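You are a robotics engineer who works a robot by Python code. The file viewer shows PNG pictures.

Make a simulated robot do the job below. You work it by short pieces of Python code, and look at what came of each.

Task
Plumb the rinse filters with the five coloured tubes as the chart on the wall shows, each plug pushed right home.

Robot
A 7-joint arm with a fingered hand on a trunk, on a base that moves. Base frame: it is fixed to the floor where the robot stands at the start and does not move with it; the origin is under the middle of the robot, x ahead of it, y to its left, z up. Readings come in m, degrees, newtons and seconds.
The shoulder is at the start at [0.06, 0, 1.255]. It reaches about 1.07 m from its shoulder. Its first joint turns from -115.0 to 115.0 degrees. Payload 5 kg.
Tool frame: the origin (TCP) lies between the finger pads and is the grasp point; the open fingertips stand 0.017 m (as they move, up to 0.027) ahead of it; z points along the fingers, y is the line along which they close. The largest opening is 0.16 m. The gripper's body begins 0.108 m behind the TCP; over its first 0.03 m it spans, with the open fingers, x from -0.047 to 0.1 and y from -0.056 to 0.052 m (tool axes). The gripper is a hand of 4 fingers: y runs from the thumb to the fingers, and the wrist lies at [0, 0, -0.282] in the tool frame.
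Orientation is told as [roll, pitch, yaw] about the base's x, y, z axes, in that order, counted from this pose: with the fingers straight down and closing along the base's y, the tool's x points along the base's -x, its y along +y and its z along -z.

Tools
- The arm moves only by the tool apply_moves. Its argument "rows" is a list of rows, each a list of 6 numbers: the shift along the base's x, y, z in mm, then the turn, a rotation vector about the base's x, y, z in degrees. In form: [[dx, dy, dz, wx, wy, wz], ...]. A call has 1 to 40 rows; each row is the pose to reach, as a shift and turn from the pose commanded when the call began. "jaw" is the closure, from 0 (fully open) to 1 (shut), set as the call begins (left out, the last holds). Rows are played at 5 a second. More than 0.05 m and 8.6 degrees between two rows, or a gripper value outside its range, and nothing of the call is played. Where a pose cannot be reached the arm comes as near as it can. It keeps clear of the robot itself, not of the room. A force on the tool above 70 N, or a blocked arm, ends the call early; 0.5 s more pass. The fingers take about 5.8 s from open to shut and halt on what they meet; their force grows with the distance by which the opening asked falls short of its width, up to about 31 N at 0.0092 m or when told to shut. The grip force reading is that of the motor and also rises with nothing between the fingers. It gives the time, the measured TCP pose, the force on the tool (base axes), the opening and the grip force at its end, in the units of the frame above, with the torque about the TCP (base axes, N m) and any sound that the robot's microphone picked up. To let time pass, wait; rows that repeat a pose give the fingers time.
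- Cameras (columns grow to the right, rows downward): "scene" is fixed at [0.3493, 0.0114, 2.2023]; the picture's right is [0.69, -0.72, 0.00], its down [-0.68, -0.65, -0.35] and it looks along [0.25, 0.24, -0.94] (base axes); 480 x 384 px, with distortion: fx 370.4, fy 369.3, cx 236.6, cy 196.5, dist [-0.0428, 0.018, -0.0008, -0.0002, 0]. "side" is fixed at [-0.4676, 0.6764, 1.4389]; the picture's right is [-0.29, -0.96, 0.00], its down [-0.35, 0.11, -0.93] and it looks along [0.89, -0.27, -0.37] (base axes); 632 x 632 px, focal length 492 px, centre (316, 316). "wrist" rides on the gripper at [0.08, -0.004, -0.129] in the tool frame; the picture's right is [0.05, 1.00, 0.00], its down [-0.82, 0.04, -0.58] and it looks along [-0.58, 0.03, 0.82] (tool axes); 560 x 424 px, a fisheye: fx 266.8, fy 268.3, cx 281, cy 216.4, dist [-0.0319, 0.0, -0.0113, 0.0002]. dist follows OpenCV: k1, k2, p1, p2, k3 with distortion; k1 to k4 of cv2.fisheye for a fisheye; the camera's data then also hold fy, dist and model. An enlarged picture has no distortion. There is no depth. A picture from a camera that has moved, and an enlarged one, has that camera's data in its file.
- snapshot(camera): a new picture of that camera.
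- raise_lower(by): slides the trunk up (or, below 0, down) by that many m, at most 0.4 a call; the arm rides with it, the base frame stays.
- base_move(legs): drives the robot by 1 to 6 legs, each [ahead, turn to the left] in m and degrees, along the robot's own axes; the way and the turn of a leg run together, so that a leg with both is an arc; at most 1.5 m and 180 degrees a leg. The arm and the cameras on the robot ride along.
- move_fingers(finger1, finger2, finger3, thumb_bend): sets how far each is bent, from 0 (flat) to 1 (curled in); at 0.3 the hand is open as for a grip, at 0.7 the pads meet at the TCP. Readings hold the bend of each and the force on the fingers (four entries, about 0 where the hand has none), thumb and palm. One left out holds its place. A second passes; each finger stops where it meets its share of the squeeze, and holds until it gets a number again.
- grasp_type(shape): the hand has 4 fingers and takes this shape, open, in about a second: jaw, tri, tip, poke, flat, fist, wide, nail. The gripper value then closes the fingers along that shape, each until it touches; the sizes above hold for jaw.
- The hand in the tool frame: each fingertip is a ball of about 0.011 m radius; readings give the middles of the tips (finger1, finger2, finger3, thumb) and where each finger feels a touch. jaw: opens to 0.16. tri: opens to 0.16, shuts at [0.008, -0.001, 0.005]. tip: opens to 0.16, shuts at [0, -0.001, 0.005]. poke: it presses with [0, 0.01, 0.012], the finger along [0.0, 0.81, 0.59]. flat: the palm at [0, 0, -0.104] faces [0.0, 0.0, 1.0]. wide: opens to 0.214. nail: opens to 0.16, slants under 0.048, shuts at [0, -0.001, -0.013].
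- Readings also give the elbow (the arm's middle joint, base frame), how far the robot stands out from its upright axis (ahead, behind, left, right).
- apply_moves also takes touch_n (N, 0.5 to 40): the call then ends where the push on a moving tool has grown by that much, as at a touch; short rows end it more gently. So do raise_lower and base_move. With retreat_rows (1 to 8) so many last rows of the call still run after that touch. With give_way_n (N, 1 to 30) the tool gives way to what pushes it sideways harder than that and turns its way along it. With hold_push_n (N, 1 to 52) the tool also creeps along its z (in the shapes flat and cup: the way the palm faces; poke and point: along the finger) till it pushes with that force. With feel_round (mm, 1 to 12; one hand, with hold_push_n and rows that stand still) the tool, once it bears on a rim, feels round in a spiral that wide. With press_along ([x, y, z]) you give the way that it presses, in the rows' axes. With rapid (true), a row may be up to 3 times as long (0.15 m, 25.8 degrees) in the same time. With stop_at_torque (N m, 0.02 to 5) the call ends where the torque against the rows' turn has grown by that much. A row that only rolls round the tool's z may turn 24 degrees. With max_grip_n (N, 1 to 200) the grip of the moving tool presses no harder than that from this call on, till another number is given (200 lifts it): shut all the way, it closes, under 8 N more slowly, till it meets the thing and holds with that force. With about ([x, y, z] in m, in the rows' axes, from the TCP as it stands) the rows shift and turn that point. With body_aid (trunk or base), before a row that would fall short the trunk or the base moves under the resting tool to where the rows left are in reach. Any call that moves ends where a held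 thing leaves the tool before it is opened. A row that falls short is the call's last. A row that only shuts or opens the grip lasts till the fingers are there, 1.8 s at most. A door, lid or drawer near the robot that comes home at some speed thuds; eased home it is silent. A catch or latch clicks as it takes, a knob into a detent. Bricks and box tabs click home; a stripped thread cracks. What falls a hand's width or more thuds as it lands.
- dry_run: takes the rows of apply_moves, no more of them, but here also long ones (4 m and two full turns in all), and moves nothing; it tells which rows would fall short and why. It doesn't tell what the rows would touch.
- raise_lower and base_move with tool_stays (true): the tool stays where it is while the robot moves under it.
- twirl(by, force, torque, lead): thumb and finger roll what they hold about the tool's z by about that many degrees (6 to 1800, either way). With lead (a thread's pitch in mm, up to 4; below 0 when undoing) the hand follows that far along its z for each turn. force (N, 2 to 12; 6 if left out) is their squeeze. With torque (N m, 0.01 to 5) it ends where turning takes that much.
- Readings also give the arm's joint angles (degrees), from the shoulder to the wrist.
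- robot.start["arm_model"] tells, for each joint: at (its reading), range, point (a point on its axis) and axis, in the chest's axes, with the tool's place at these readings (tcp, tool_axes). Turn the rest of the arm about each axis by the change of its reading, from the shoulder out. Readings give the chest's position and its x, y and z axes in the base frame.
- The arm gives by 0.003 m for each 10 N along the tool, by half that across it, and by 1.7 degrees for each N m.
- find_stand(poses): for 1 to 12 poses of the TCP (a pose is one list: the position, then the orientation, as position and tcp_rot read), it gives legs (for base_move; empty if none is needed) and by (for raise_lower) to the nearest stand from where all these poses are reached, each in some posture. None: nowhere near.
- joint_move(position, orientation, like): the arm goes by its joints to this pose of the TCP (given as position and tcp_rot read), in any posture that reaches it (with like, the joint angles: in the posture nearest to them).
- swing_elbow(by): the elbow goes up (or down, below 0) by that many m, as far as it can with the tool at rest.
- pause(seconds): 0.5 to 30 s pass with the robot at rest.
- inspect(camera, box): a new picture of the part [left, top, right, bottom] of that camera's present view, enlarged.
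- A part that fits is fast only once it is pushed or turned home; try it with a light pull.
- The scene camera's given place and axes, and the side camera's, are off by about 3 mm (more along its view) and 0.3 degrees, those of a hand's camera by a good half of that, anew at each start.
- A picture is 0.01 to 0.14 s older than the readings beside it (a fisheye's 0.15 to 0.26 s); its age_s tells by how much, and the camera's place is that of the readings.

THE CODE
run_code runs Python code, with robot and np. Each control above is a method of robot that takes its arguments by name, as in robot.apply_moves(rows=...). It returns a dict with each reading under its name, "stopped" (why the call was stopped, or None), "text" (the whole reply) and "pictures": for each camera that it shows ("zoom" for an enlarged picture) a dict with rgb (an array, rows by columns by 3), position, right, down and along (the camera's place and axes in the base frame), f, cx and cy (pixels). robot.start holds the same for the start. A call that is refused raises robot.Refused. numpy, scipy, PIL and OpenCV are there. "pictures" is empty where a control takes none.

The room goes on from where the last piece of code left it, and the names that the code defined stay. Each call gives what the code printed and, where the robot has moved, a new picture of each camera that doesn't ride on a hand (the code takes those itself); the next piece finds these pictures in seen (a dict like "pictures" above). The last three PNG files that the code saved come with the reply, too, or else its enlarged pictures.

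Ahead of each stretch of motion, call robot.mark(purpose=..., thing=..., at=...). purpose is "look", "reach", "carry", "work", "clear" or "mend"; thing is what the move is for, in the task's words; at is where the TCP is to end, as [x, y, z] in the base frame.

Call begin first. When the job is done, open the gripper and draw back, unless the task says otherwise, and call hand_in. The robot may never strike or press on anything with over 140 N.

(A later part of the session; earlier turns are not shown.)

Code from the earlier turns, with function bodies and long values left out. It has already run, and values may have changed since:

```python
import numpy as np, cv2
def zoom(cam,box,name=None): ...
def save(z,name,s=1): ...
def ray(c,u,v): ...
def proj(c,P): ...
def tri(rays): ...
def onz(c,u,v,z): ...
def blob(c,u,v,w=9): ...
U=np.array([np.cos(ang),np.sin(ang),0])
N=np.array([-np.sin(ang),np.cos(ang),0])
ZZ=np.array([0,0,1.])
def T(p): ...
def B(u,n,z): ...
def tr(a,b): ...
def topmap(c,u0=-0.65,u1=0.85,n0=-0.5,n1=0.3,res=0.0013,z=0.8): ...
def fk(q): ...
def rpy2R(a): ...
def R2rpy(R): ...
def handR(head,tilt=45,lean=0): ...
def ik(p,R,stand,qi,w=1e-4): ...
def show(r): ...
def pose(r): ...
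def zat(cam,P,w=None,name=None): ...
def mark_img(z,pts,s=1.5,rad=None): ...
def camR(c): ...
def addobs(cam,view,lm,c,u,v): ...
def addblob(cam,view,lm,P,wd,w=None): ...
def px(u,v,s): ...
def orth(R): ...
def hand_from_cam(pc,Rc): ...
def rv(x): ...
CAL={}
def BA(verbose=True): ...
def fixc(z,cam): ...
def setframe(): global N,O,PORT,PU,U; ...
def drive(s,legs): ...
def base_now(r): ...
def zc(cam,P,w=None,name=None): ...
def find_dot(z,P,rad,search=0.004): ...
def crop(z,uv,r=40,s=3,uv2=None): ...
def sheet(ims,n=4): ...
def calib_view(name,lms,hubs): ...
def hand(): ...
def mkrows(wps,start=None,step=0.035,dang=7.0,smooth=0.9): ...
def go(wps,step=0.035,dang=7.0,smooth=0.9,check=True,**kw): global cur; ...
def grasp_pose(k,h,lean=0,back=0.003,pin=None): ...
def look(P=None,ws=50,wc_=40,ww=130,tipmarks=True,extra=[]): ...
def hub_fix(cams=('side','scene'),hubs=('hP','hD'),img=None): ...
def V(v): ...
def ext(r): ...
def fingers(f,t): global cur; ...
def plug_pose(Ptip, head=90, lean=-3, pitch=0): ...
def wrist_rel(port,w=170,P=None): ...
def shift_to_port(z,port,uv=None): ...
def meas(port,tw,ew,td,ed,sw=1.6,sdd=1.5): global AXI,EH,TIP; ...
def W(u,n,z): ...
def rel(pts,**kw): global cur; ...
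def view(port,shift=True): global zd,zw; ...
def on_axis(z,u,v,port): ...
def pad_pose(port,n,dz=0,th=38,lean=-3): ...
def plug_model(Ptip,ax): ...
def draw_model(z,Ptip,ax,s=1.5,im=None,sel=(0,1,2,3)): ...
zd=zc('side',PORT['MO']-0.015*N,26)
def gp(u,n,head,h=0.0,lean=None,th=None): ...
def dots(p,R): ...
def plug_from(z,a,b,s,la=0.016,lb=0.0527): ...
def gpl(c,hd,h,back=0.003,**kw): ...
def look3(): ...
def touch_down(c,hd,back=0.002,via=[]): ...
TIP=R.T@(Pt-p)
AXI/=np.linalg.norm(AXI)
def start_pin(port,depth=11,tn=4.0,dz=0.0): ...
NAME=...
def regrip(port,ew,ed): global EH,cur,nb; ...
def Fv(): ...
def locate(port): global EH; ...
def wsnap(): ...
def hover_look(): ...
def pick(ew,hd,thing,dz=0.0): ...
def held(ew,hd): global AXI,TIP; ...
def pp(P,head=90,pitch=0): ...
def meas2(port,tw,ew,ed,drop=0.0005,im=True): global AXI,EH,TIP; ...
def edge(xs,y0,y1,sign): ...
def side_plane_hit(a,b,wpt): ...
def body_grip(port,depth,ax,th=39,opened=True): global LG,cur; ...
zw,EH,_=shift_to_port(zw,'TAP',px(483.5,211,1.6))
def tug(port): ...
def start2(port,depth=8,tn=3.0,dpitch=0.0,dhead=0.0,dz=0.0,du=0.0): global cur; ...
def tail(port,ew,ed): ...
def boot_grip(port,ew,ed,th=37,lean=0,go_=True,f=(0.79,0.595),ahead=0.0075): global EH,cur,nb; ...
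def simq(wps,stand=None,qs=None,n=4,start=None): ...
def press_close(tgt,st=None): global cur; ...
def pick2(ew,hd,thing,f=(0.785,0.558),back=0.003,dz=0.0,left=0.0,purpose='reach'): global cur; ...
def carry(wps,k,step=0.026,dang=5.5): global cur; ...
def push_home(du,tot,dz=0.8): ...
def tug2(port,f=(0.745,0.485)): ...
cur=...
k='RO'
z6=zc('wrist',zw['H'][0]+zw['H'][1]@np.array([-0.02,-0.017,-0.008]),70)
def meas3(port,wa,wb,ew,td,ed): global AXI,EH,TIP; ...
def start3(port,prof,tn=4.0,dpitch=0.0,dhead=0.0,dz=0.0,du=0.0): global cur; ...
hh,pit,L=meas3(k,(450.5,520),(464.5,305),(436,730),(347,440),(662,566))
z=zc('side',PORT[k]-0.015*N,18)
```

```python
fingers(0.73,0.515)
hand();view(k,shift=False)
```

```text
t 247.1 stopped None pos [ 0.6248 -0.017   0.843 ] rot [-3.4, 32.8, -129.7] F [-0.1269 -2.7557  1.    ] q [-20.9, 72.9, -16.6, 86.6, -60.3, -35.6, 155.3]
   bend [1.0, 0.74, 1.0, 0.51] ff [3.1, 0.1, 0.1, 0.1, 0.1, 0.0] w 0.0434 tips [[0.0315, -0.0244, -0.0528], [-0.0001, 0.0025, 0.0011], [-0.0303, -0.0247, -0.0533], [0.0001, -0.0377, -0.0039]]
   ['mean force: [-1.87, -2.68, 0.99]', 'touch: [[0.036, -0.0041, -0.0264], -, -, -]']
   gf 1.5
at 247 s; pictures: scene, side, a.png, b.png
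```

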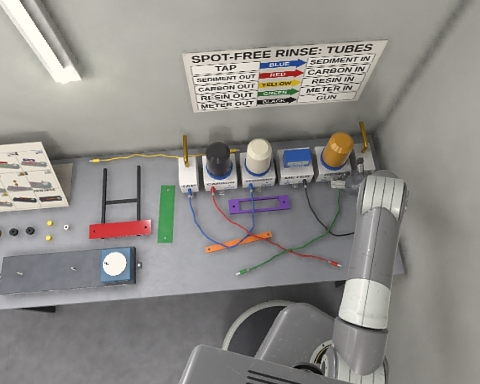

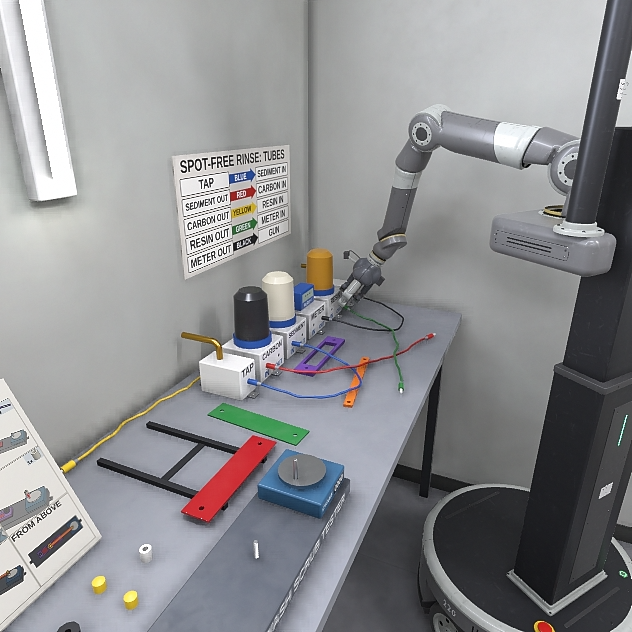

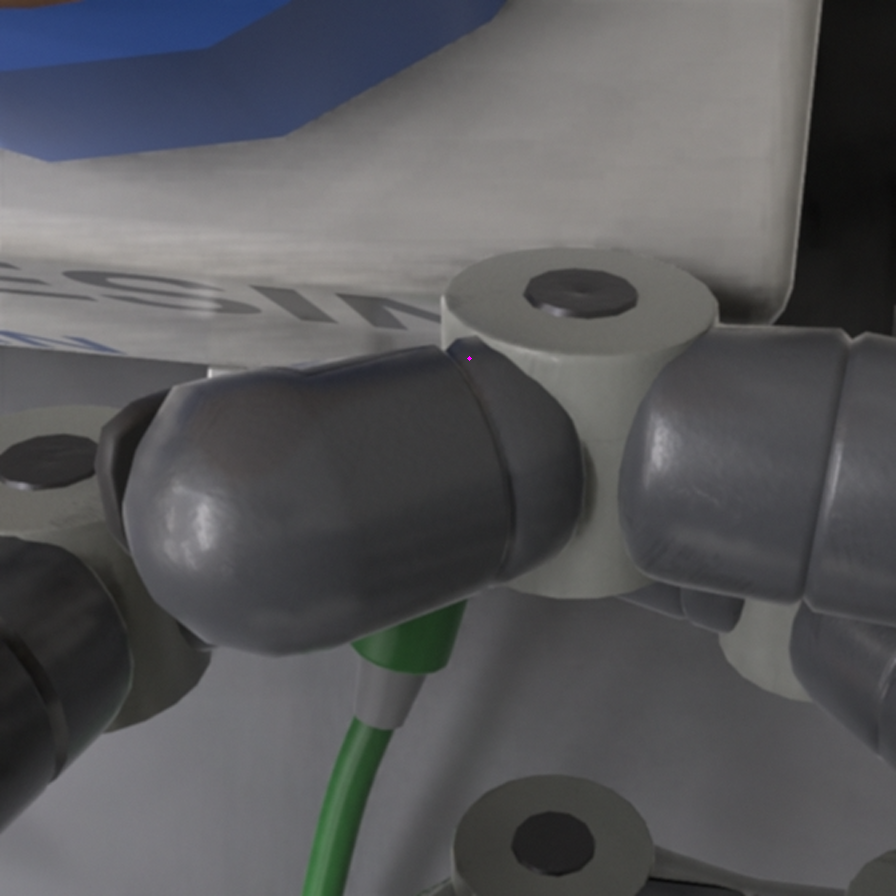

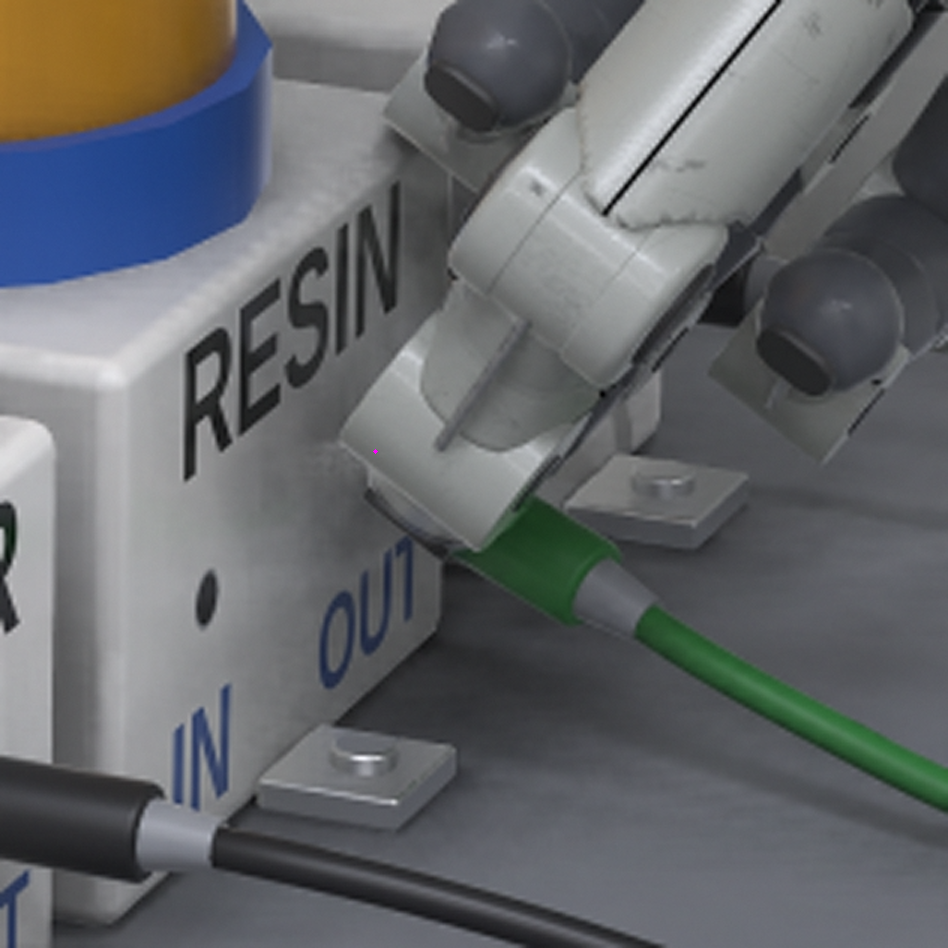

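```python
p,R=zw['H'];z=dict(zw);z['position']=p+R@CAL['m'][0]+EH
Q,e=tri([ray(z,*px(380,718,1.6)),ray(zd,*px(645,622,1.5))]);ax=PORT[k]-0.0008*ZZ-Q;Lq=np.linalg.norm(ax);ax/=Lq
hq=np.degrees(np.arctan2(ax@N,ax@U));print(V(Q-PORT[k])*1e3,e,'depth',52-Lq*1e3,'head',hq,'pitch',np.degrees(np.arcsin(ax[2])))
PADL=np.array([0,-0.0165,-0.004])
Rg=handR(hq+1,31,0);Pg=Q+0.0052*ax;pg=Pg-Rg@PADL-EH;print(T(pg))
st=(p-W(*Fv())*0.0005,R)
robot.mark(purpose='mend',thing='green tube plug in RESIN OUT',at=pg.tolist())
cur=robot.apply_moves(rows=mkrows([(pg+W(0,0.004,0.011),Rg),(pg,Rg,1.3)],st,step=0.009,dang=4.5,smooth=0.5));show(cur);ext(cur)
hand();view(k,shift=False)
```

```text
[ -9.5865 -46.0023 -16.1908] [np.float64(0.0001405610608312291), np.float64(0.00014056106083109034)] depth 2.5531423657687 head 78.22854881639219 pitch 18.135191699290402
[ 0.6167 -0.0441  0.8208]
t 249.0 stopped None pos [ 0.6153 -0.0453  0.8212] rot [0.0, 30.9, -141.8] F [0.5899 1.3046 0.4   ] q [-29.3, 73.4, -19.8, 93.8, -36.9, -29.3, 146.9]
   bend [1.0, 0.73, 1.0, 0.45] ff [0.0, 0.0, 0.1, 0.1, 0.0, 0.0] w 0.0448 tips [[0.0299, -0.0251, -0.0523], [-0.0001, 0.0041, 0.0022], [-0.0303, -0.0247, -0.0533], [-0.0004, -0.0394, -0.0033]]
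at 249 s; pictures: scene, side, a.png, b.png
```

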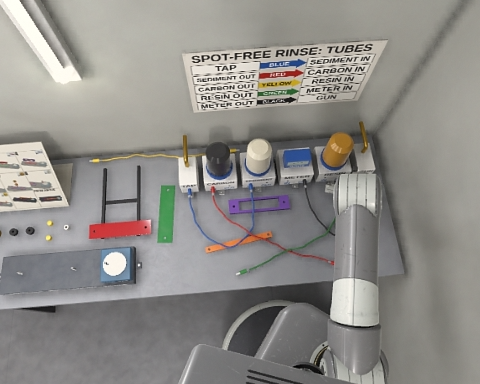

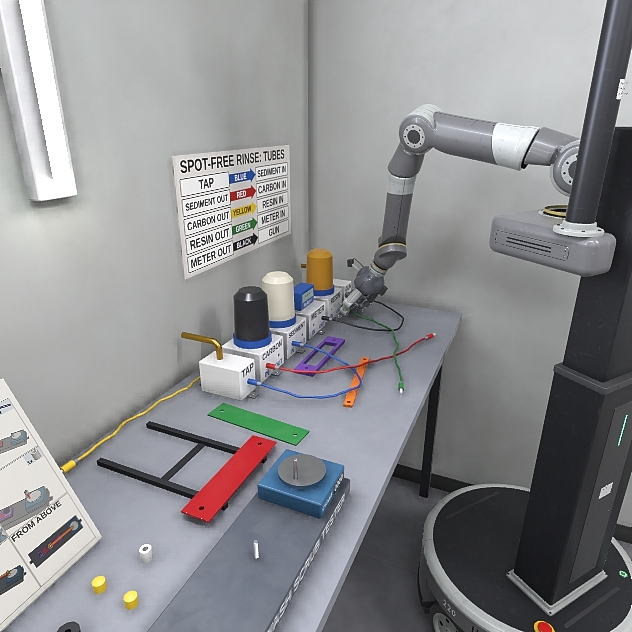

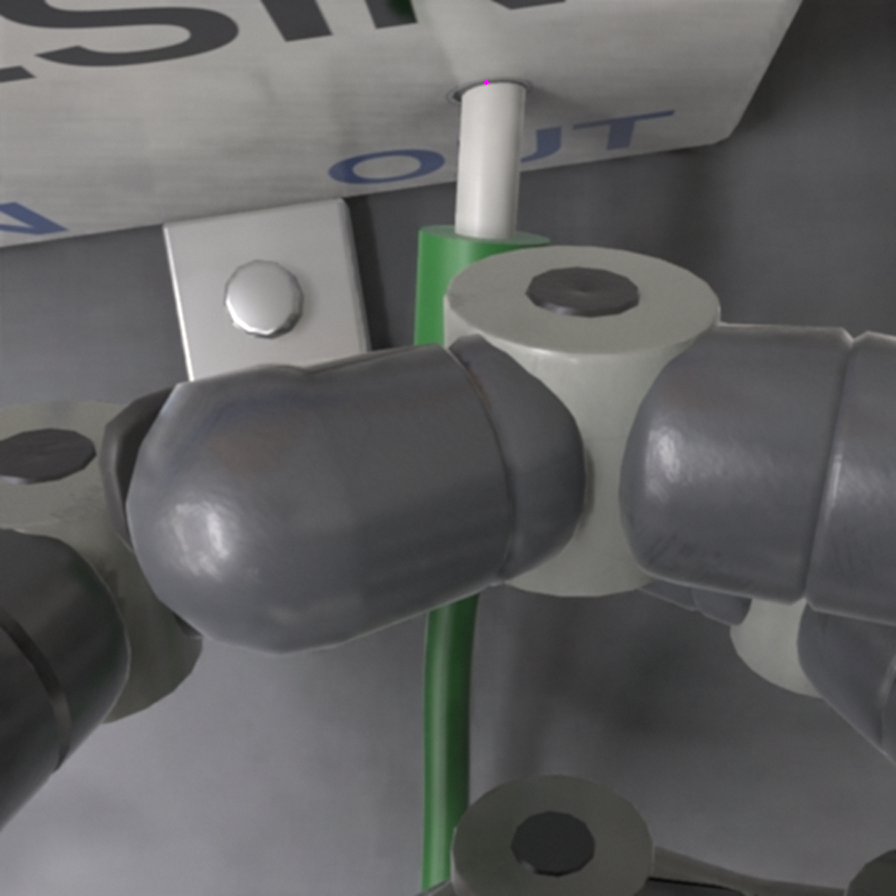

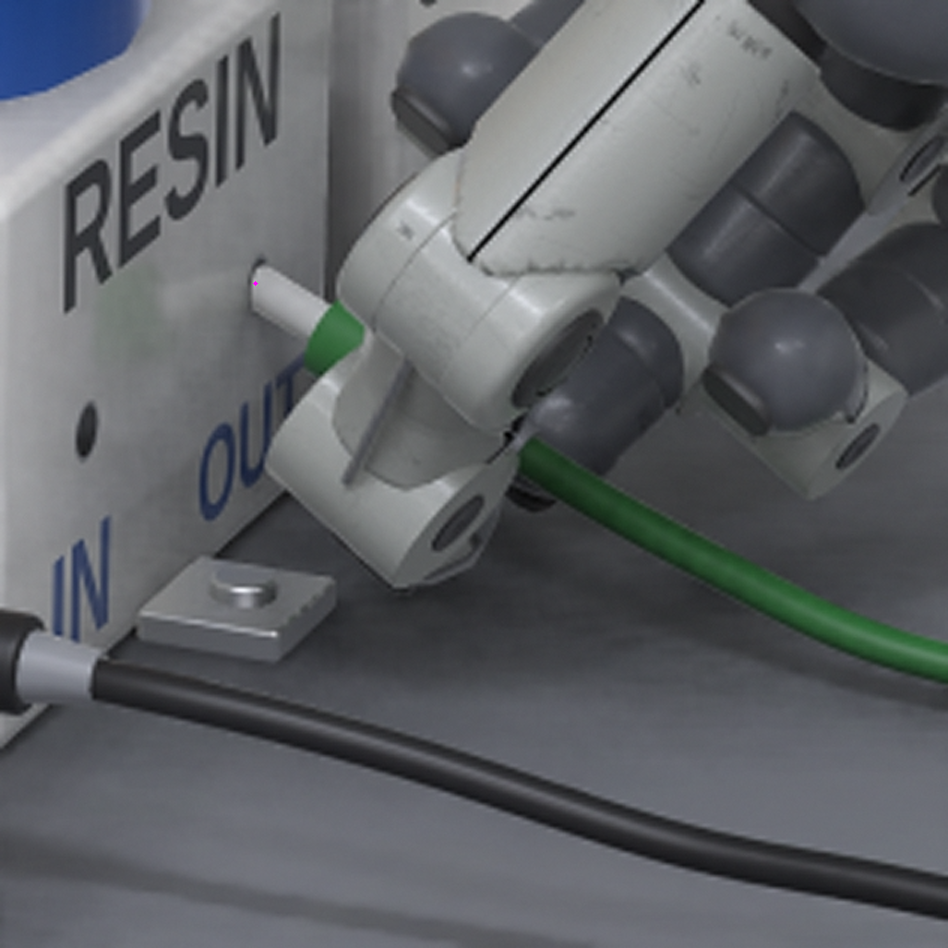

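```python
print(CAL['L'])
def hand_err(port,pw,hub_side):
    p,R=zw['H'];z=dict(zw);z['position']=p+R@CAL['m'][0]
    o1,d1=ray(z,*px(*pw,1.6));L=CAL['L']['hD']*np.array([-1,1,1]);P=p+R@L;o2,d2=ray(zd,*px(*hub_side,1.5))
    M1=np.eye(3)-np.outer(d1,d1);M2=np.eye(3)-np.outer(d2,d2)
    e=np.linalg.solve(M1+0.3*M2,M1@(PORT[port]-o1)+0.3*M2@(o2-P))
    print('hand err',V(e)*1e3,'res',np.linalg.norm(M1@(PORT[port]-o1-e))*1e3,np.linalg.norm(M2@(o2-P-e))*1e3);return e
e=hand_err(k,(490,93),(856,447))
p,R=zw['H'];Pp=p+e+R@PADL;d=Pp-Q;sx=np.cross(ax,ZZ);sx/=np.linalg.norm(sx);up=np.cross(sx,ax)
print('pad rel. boot end: along,right,up',d@ax*1e3,d@sx*1e3,d@up*1e3)
```

```text
{'CI': array([0.6759, 0.4626, 0.8393]), 'CO': array([0.7257, 0.4193, 0.8393]), 'GUN': array([1.1361, 0.0641, 0.8393]), 'MI': array([0.9029, 0.266 , 0.8393]), 'MO': array([0.9529, 0.2227, 0.8393]), 'RI': array([1.0165, 0.1676, 0.8393]), 'RO': array([1.0664, 0.1244, 0.8393]), 'SI': array([0.7893, 0.3643, 0.8393]), 'SO': array([0.8393, 0.321 , 0.8393]), 'TAP': array([0.6062, 0.5229, 0.8393]), 'gc1': array([0.543 , 0.6319, 0.8028]), 'gc2': array([0.5832, 0.591 , 0.8025]), 'gh1': array([0.549 , 0.5975, 0.803 ]), 'gh2': array([0.4059, 0.4573, 0.803 ]), 'hD': array([ 0.0415, -0.0038, -0.0365]), 'hP': array([ 0.0425,  0.0365, -0.0468]), 'oh1': array([0.4929, 0.3006, 0.807 ]), 'oh2': array([0.693 , 0.1774, 0.807 ]), 'ph1': array([0.6829, 0.3529, 0.811 ]), 'ph2': array([0.8347, 0.2219, 0.811 ]), 'rh': array([0.3818, 0.5392, 0.8152])}
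hand err [-0.2876  0.8776  0.9023] res 0.04621169791974585 0.15403899306592556
pad rel. boot end: along,right,up 3.7401936099849724 -2.2495286416986664 1.032571752514412
at 249 s; pictures: none, as the robot has not moved
```

```python
EH=e
fingers(0.80,0.572)
hand();view(k,shift=False)
```

```text
t 250.2 stopped None pos [ 0.6154 -0.0453  0.821 ] rot [0.0, 30.9, -141.8] F [-0.8011 -0.297  -0.3   ] q [-29.3, 73.3, -19.8, 93.8, -37.0, -29.3, 146.9]
   bend [1.0, 0.79, 1.0, 0.57] ff [0.1, 3.3, 0.0, 0.1, 3.3, 0.0] w 0.042 tips [[0.0299, -0.0251, -0.0523], [0.0, -0.0076, -0.0085], [-0.0303, -0.0247, -0.0533], [-0.0003, -0.0298, -0.0046]]
   ['mean force: [-0.22, 0.22, 0.11]', 'touch: [-, [0.0036, -0.0136, -0.0105], -, [0.0074, -0.0235, -0.0089]]']
   gf 4.0
at 250 s; pictures: scene, side, a.png, b.png
```

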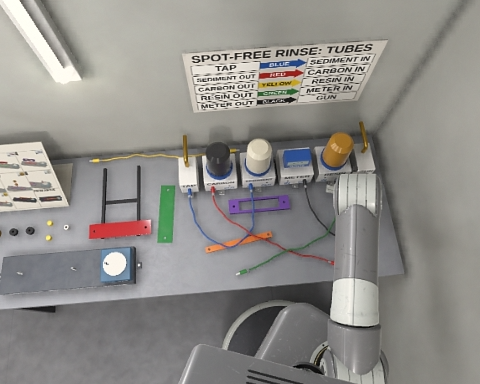

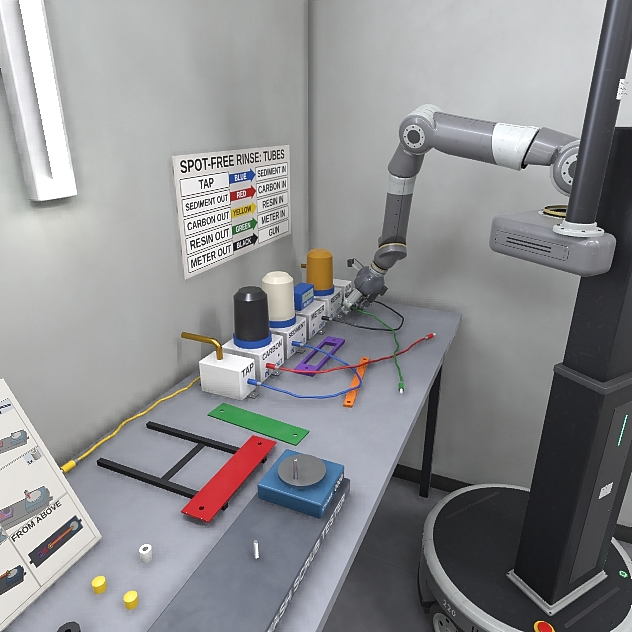

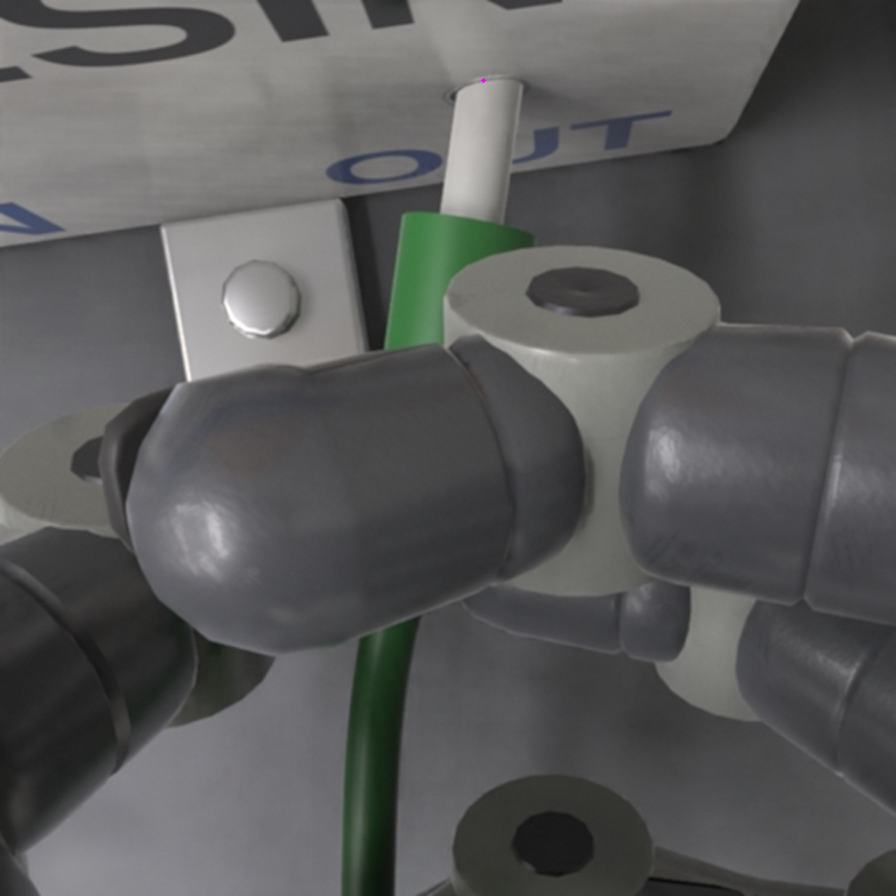

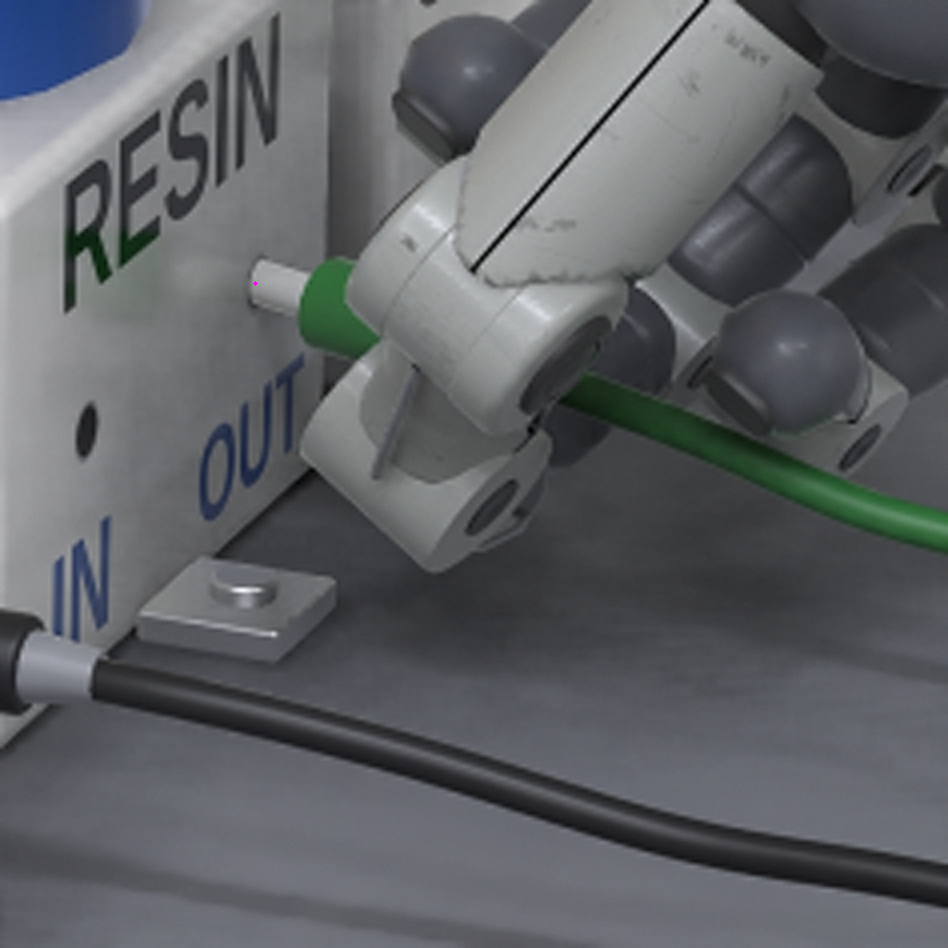

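```python
e=hand_err(k,(487,92),(859,447));EH=e
p,R=zw['H'];zw=dict(zw);zw['position']=p+R@CAL['m'][0]+e
Pq=side_plane_hit((257,284),(575,388),(396,620));print(V(Pq-PORT[k])*1e3)
Pb=side_plane_hit((257,284),(575,388),(467,224));print(V(Pb-PORT[k])*1e3)
Cm=np.array([0.0055,-0.0185,-0.0097]);print('contact mid',V(p+e+R@Cm-PORT[k])*1e3)
```

```text
hand err [-0.1846  0.9204  1.0631] res 0.004835827637930961 0.016119425459751962
[-18.0177 -52.6556  -0.7363]
[ -4.11   -12.8352  -0.3316]
contact mid [-12.4648 -40.4255  -6.3777]
at 250 s; pictures: none, as the robot has not moved
```

```python
C0=p+e+R@Cm;v=V(C0-PORT[k]);r0=np.hypot(v[0],v[1]);a0=np.arctan2(-v[0],-v[1])
rows=[]
for f,adv in [(0.2,0.2),(0.5,0.5),(0.8,0.9),(1.0,1.5),(1.0,3.5),(1.0,6),(1.0,8)]:
    an=a0*(1-f);r=r0-adv/1e3;Cn=PORT[k]+W(-r*np.sin(an),-r*np.cos(an),v[2]+0.001*f)
    w=W(0,0,13*f);Rn=rv(np.radians(w))@R;pn=Cn-Rn@Cm-e
    rows.append(list(map(float,np.r_[(pn-p)*1e3,w])))
robot.mark(purpose='work',thing='green tube plug into RESIN OUT',at=pn.tolist())
cur=robot.apply_moves(rows=rows,touch_n=8);show(cur);ext(cur)
hand();view(k,shift=False)
```

```text
t 252.2 stopped None pos [ 0.6282 -0.0342  0.8224] rot [0.1, 30.7, -128.8] F [-0.7262 -2.2164 -1.8   ] q [-23.2, 74.1, -18.2, 88.5, -54.9, -33.3, 150.0]
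   bend [1.0, 0.79, 1.0, 0.58] ff [0.1, 0.0, 0.0, 0.1, 0.0, 0.1] w 0.041 tips [[0.0299, -0.0251, -0.0523], [0.0004, -0.0086, -0.0094], [-0.0302, -0.0256, -0.0539], [-0.0004, -0.027, -0.0059]]
at 252 s; pictures: scene, side, a.png, b.png
```

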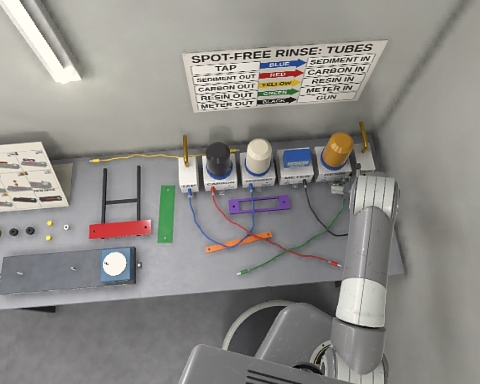

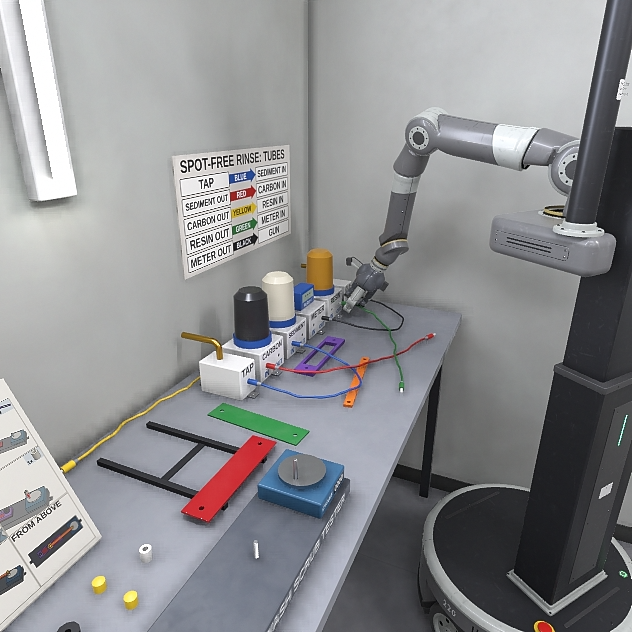

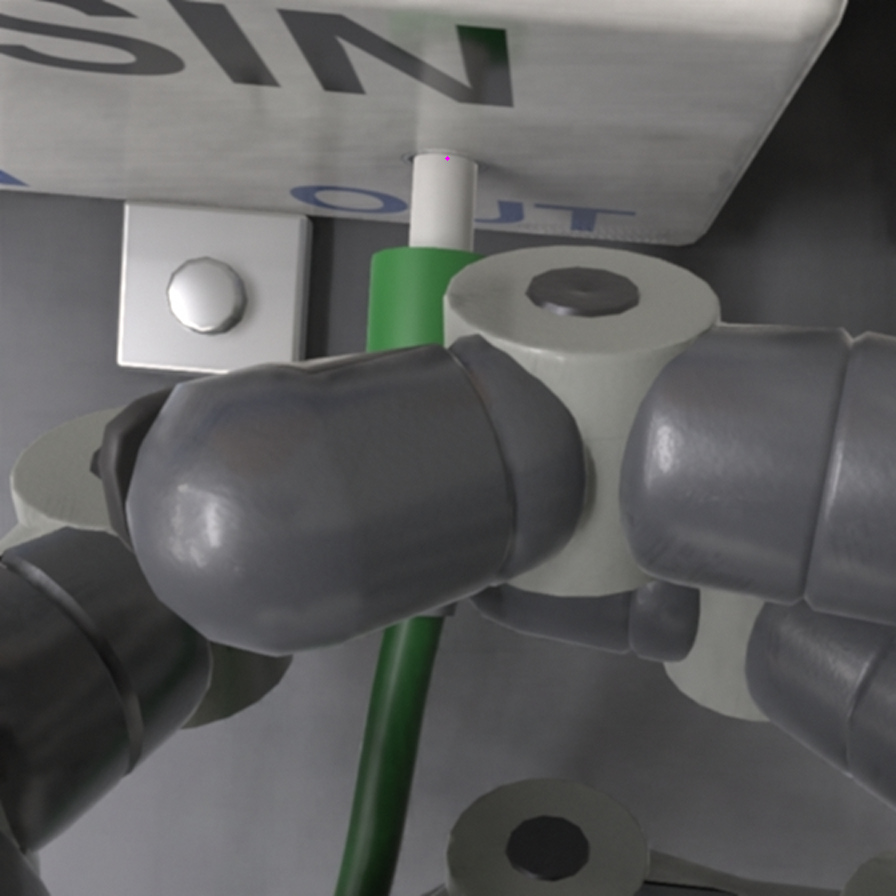

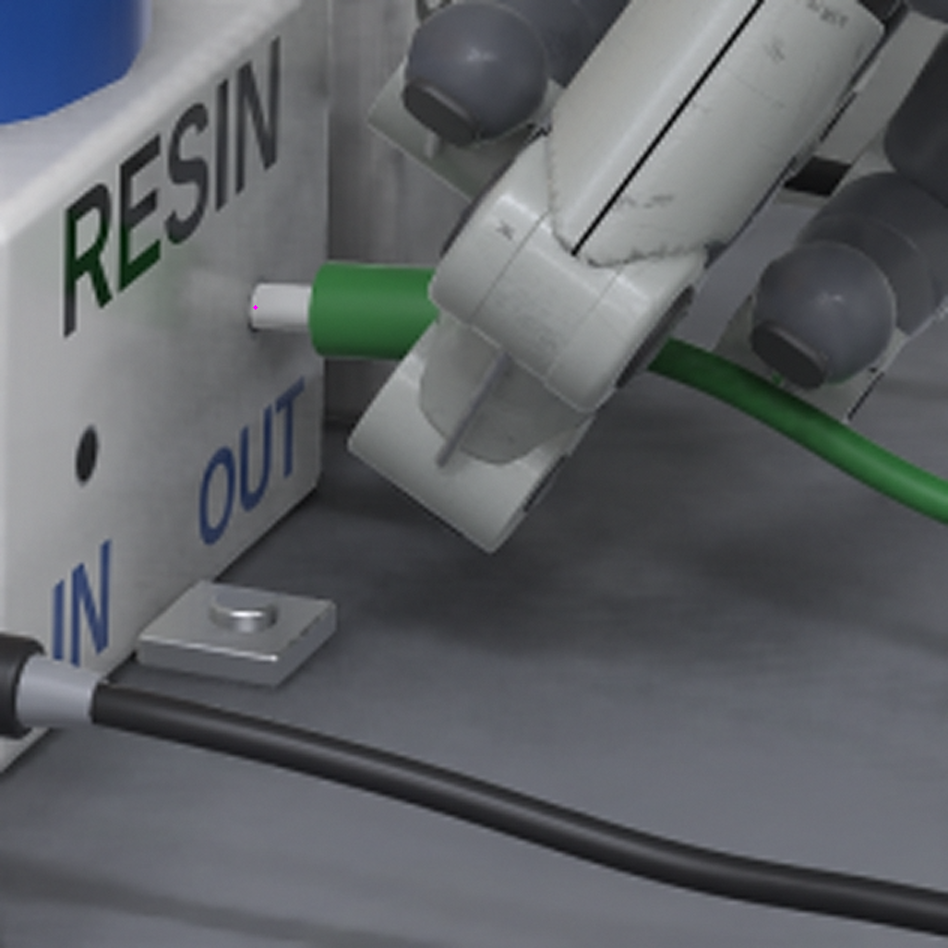

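```python
fingers(0.735,0.505)
hand();view(k,shift=False)
```

```text
t 253.2 stopped None pos [ 0.6285 -0.0339  0.823 ] rot [0.1, 30.7, -129.0] F [-0.0506 -0.7053 -1.3   ] q [-23.2, 74.2, -18.2, 88.3, -55.0, -33.1, 150.2]
   bend [1.0, 0.73, 1.0, 0.44] ff [0.1, 0.0, 0.1, 0.0, 0.0, 0.0] w 0.0453 tips [[0.0299, -0.0251, -0.0523], [0.0007, 0.0038, 0.0008], [-0.0301, -0.0267, -0.0533], [-0.0005, -0.0417, -0.0036]]
   ['mean force: [-0.98, -0.21, -0.58]']
   gf 0.0
at 253 s; pictures: scene, side, a.png, b.png
```

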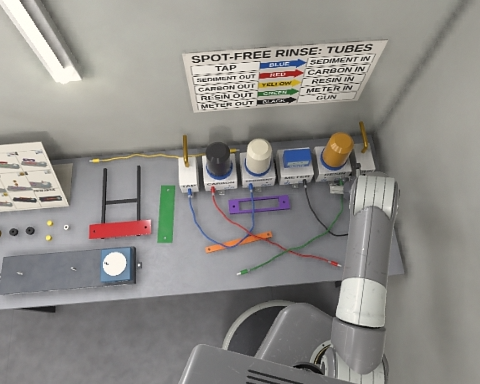

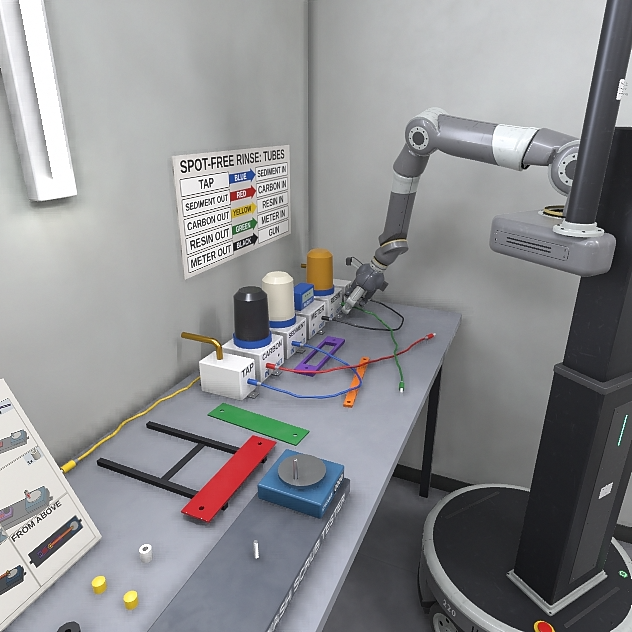

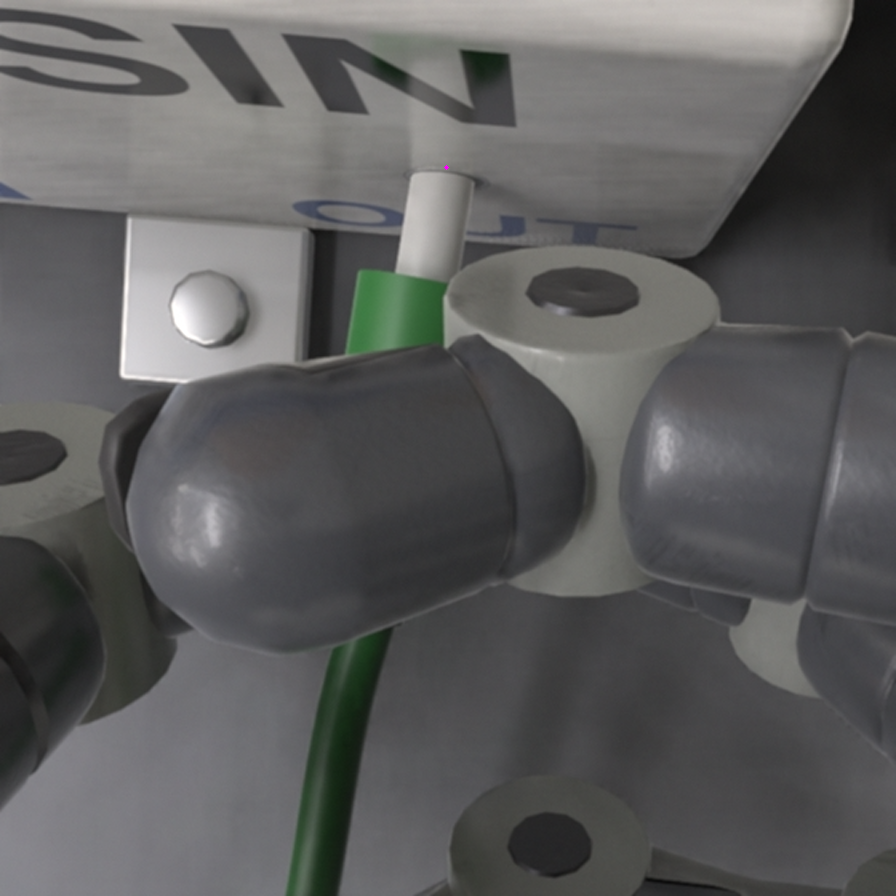

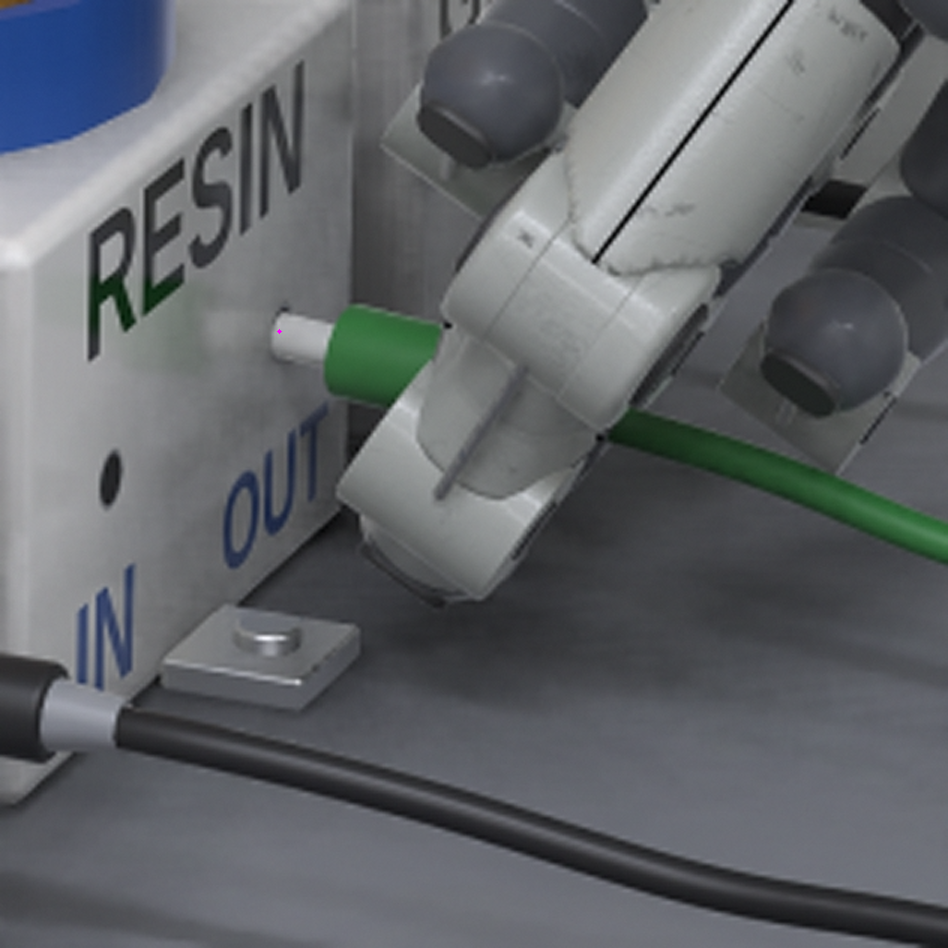

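```python
e=hand_err(k,(443,178),(878,418));EH=e
p,R=zw['H'];zw=dict(zw);zw['position']=p+R@CAL['m'][0]+e
Pq=side_plane_hit((281,334),(625,427),(364,630));print(V(Pq-PORT[k])*1e3)
Pb=side_plane_hit((281,334),(625,427),(425,279));print(V(Pb-PORT[k])*1e3)
ax=Pb-Pq;ax/=np.linalg.norm(ax)
for s in [0.02,0.026,0.032]: print(R.T@(Pb-ax*s-p-e))
```

```text
hand err [0.233  1.1554 0.1449] res 0.049934784252398605 0.16644928084141888
[ -5.713  -48.3789  -3.4319]
[ -1.2983 -10.3137  -0.9776]
[ 0.0099 -0.0228 -0.0104]
[ 0.0046 -0.0237 -0.0131]
[-0.0007 -0.0246 -0.0158]
at 253 s; pictures: none, as the robot has not moved
```

```python
PADS=np.array([0,-0.0165,-0.005])
Rg=handR(86,34,0);Pg=Pb-ax*0.0315+W(0.0012,0,0.0015);pg=Pg-Rg@PADS-EH;print(T(pg))
robot.mark(purpose='mend',thing='green tube plug in RESIN OUT',at=pg.tolist())
cur=robot.apply_moves(rows=mkrows([(pg,Rg)],(p,R),step=0.008,dang=4));show(cur);ext(cur)
fingers(0.795,0.572)
hand();view(k,shift=False)
```

```text
[ 0.6215 -0.0411  0.8336]
t 254.3 stopped None pos [ 0.6238 -0.0442  0.8329] rot [-0.1, 33.8, -134.9] F [-0.7404  0.5494 -0.3   ] q [-25.3, 72.5, -18.7, 94.2, -39.0, -35.5, 142.2]
   bend [1.0, 0.73, 1.0, 0.44] ff [0.0, 0.1, 0.0, 0.1, 0.0, 0.1] w 0.0454 tips [[0.0299, -0.0251, -0.0523], [0.0007, 0.0038, 0.0008], [-0.0301, -0.0267, -0.0533], [-0.0004, -0.0406, -0.0031]]
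t 255.5 stopped None pos [ 0.6225 -0.043   0.8322] rot [0.0, 33.7, -134.7] F [-1.4963 -0.1053  0.1   ] q [-25.3, 72.6, -18.7, 94.1, -39.2, -35.4, 142.2]
   bend [1.0, 0.77, 1.0, 0.43] ff [0.0, 7.9, 0.0, 0.1, 11.3, 0.0] w 0.0405 tips [[0.0299, -0.0251, -0.0523], [-0.0009, -0.0032, -0.0058], [-0.0301, -0.0267, -0.0533], [0.0003, -0.0281, -0.0054]]
   ['mean force: [-0.84, 0.73, -0.23]', 'touch: [-, [0.0036, -0.0106, -0.0068], -, [0.0051, -0.0217, -0.0035]]']
   gf 9.7
at 256 s; pictures: scene, side, a.png, b.png
```

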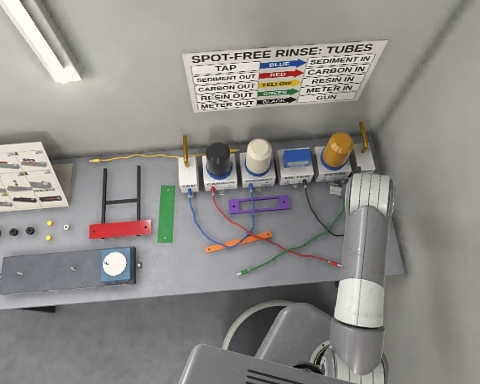

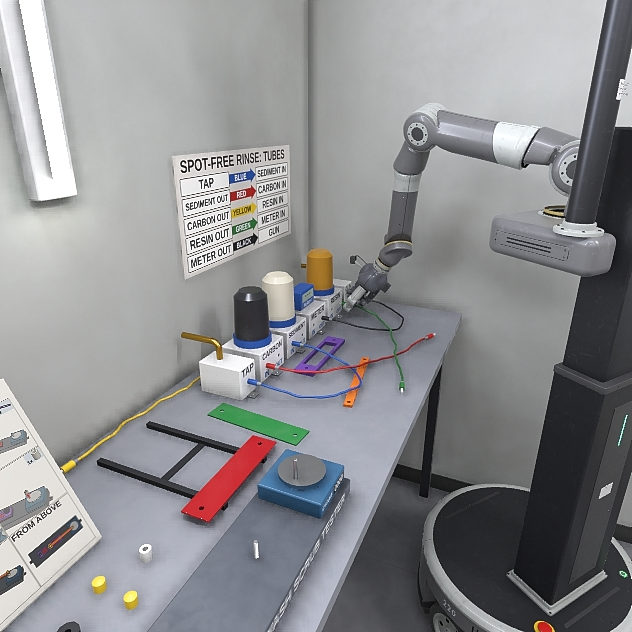

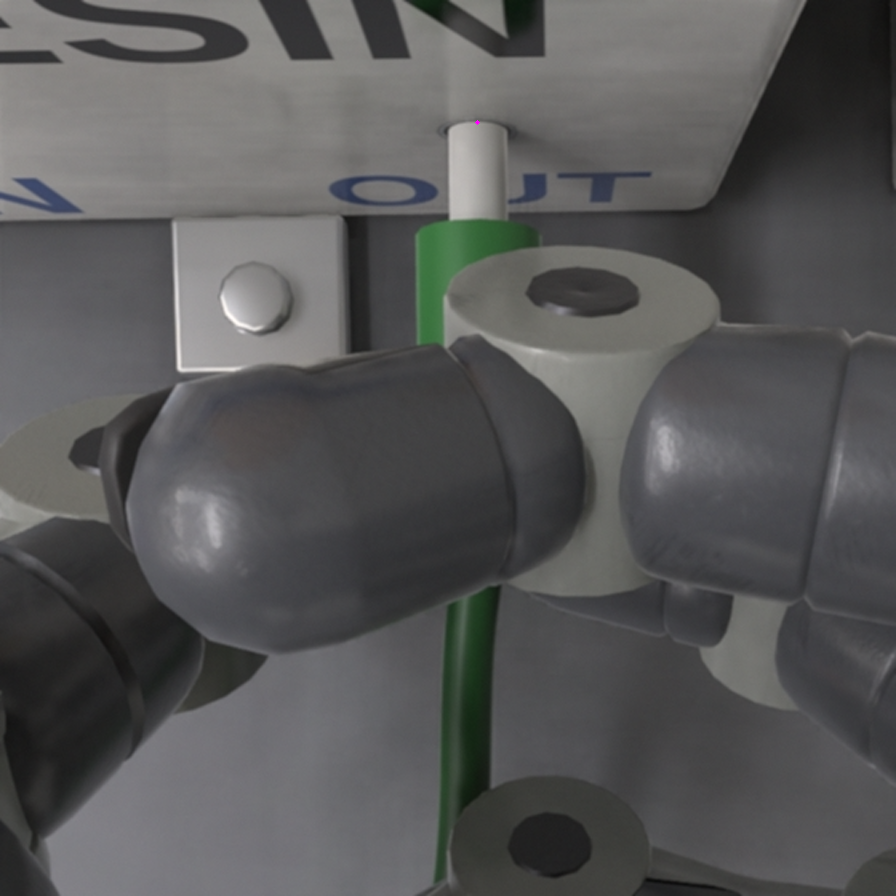

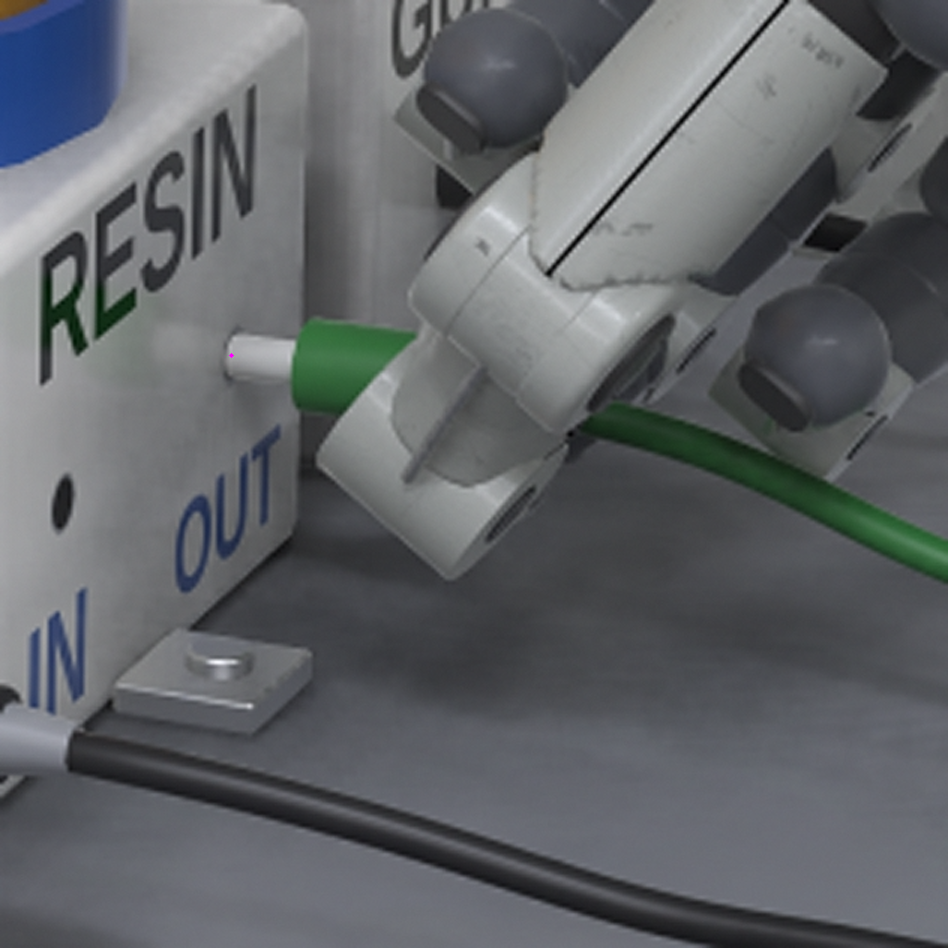

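```python
e=hand_err(k,(478,130),(862,437));EH=e
p,R=zw['H'];zw=dict(zw);zw['position']=p+R@CAL['m'][0]+e
Pq=side_plane_hit((233,357),(600,414),(474,600));v=V(Pq-PORT[k])*1e3;print(v)
Pb=side_plane_hit((233,357),(600,414),(478,231));vb=V(Pb-PORT[k])*1e3;print(vb)
du=-v[0]*0.8+Fv()[0]*0.5;dz=-v[2]*0.8+1.2;print(du,dz)
if abs(du)<4 and abs(dz)<3: push_home(du,-vb[1]+12.5,dz)
```

```text
hand err [-0.1405  1.1033 -0.0255] res 0.20100973418373194 0.6700324472790656
[ -1.8067 -52.8226   0.372 ]
[ -0.3306 -11.0803  -0.1293]
0.6972327705158894 0.9024028322222477
t 257.2 stopped None pos [ 0.6242 -0.0297  0.8299] rot [0.0, 33.5, -134.2] F [ -2.7322 -19.2994  -1.    ] q [-24.5, 73.3, -17.5, 91.0, -42.8, -32.7, 143.7]
   bend [1.0, 0.77, 1.0, 0.45] ff [0.1, 11.8, 0.1, 0.1, 15.9, 0.0] w 0.0402 tips [[0.0299, -0.0251, -0.0523], [0.0, -0.0034, -0.0045], [-0.0301, -0.0267, -0.0533], [-0.0003, -0.03, -0.0065]]
   ['touch: [-, [0.0046, -0.0101, -0.0062], -, [0.0054, -0.0227, -0.005]]', 'heard: snap']
at 257 s; pictures: scene, side, a.png, b.png
```

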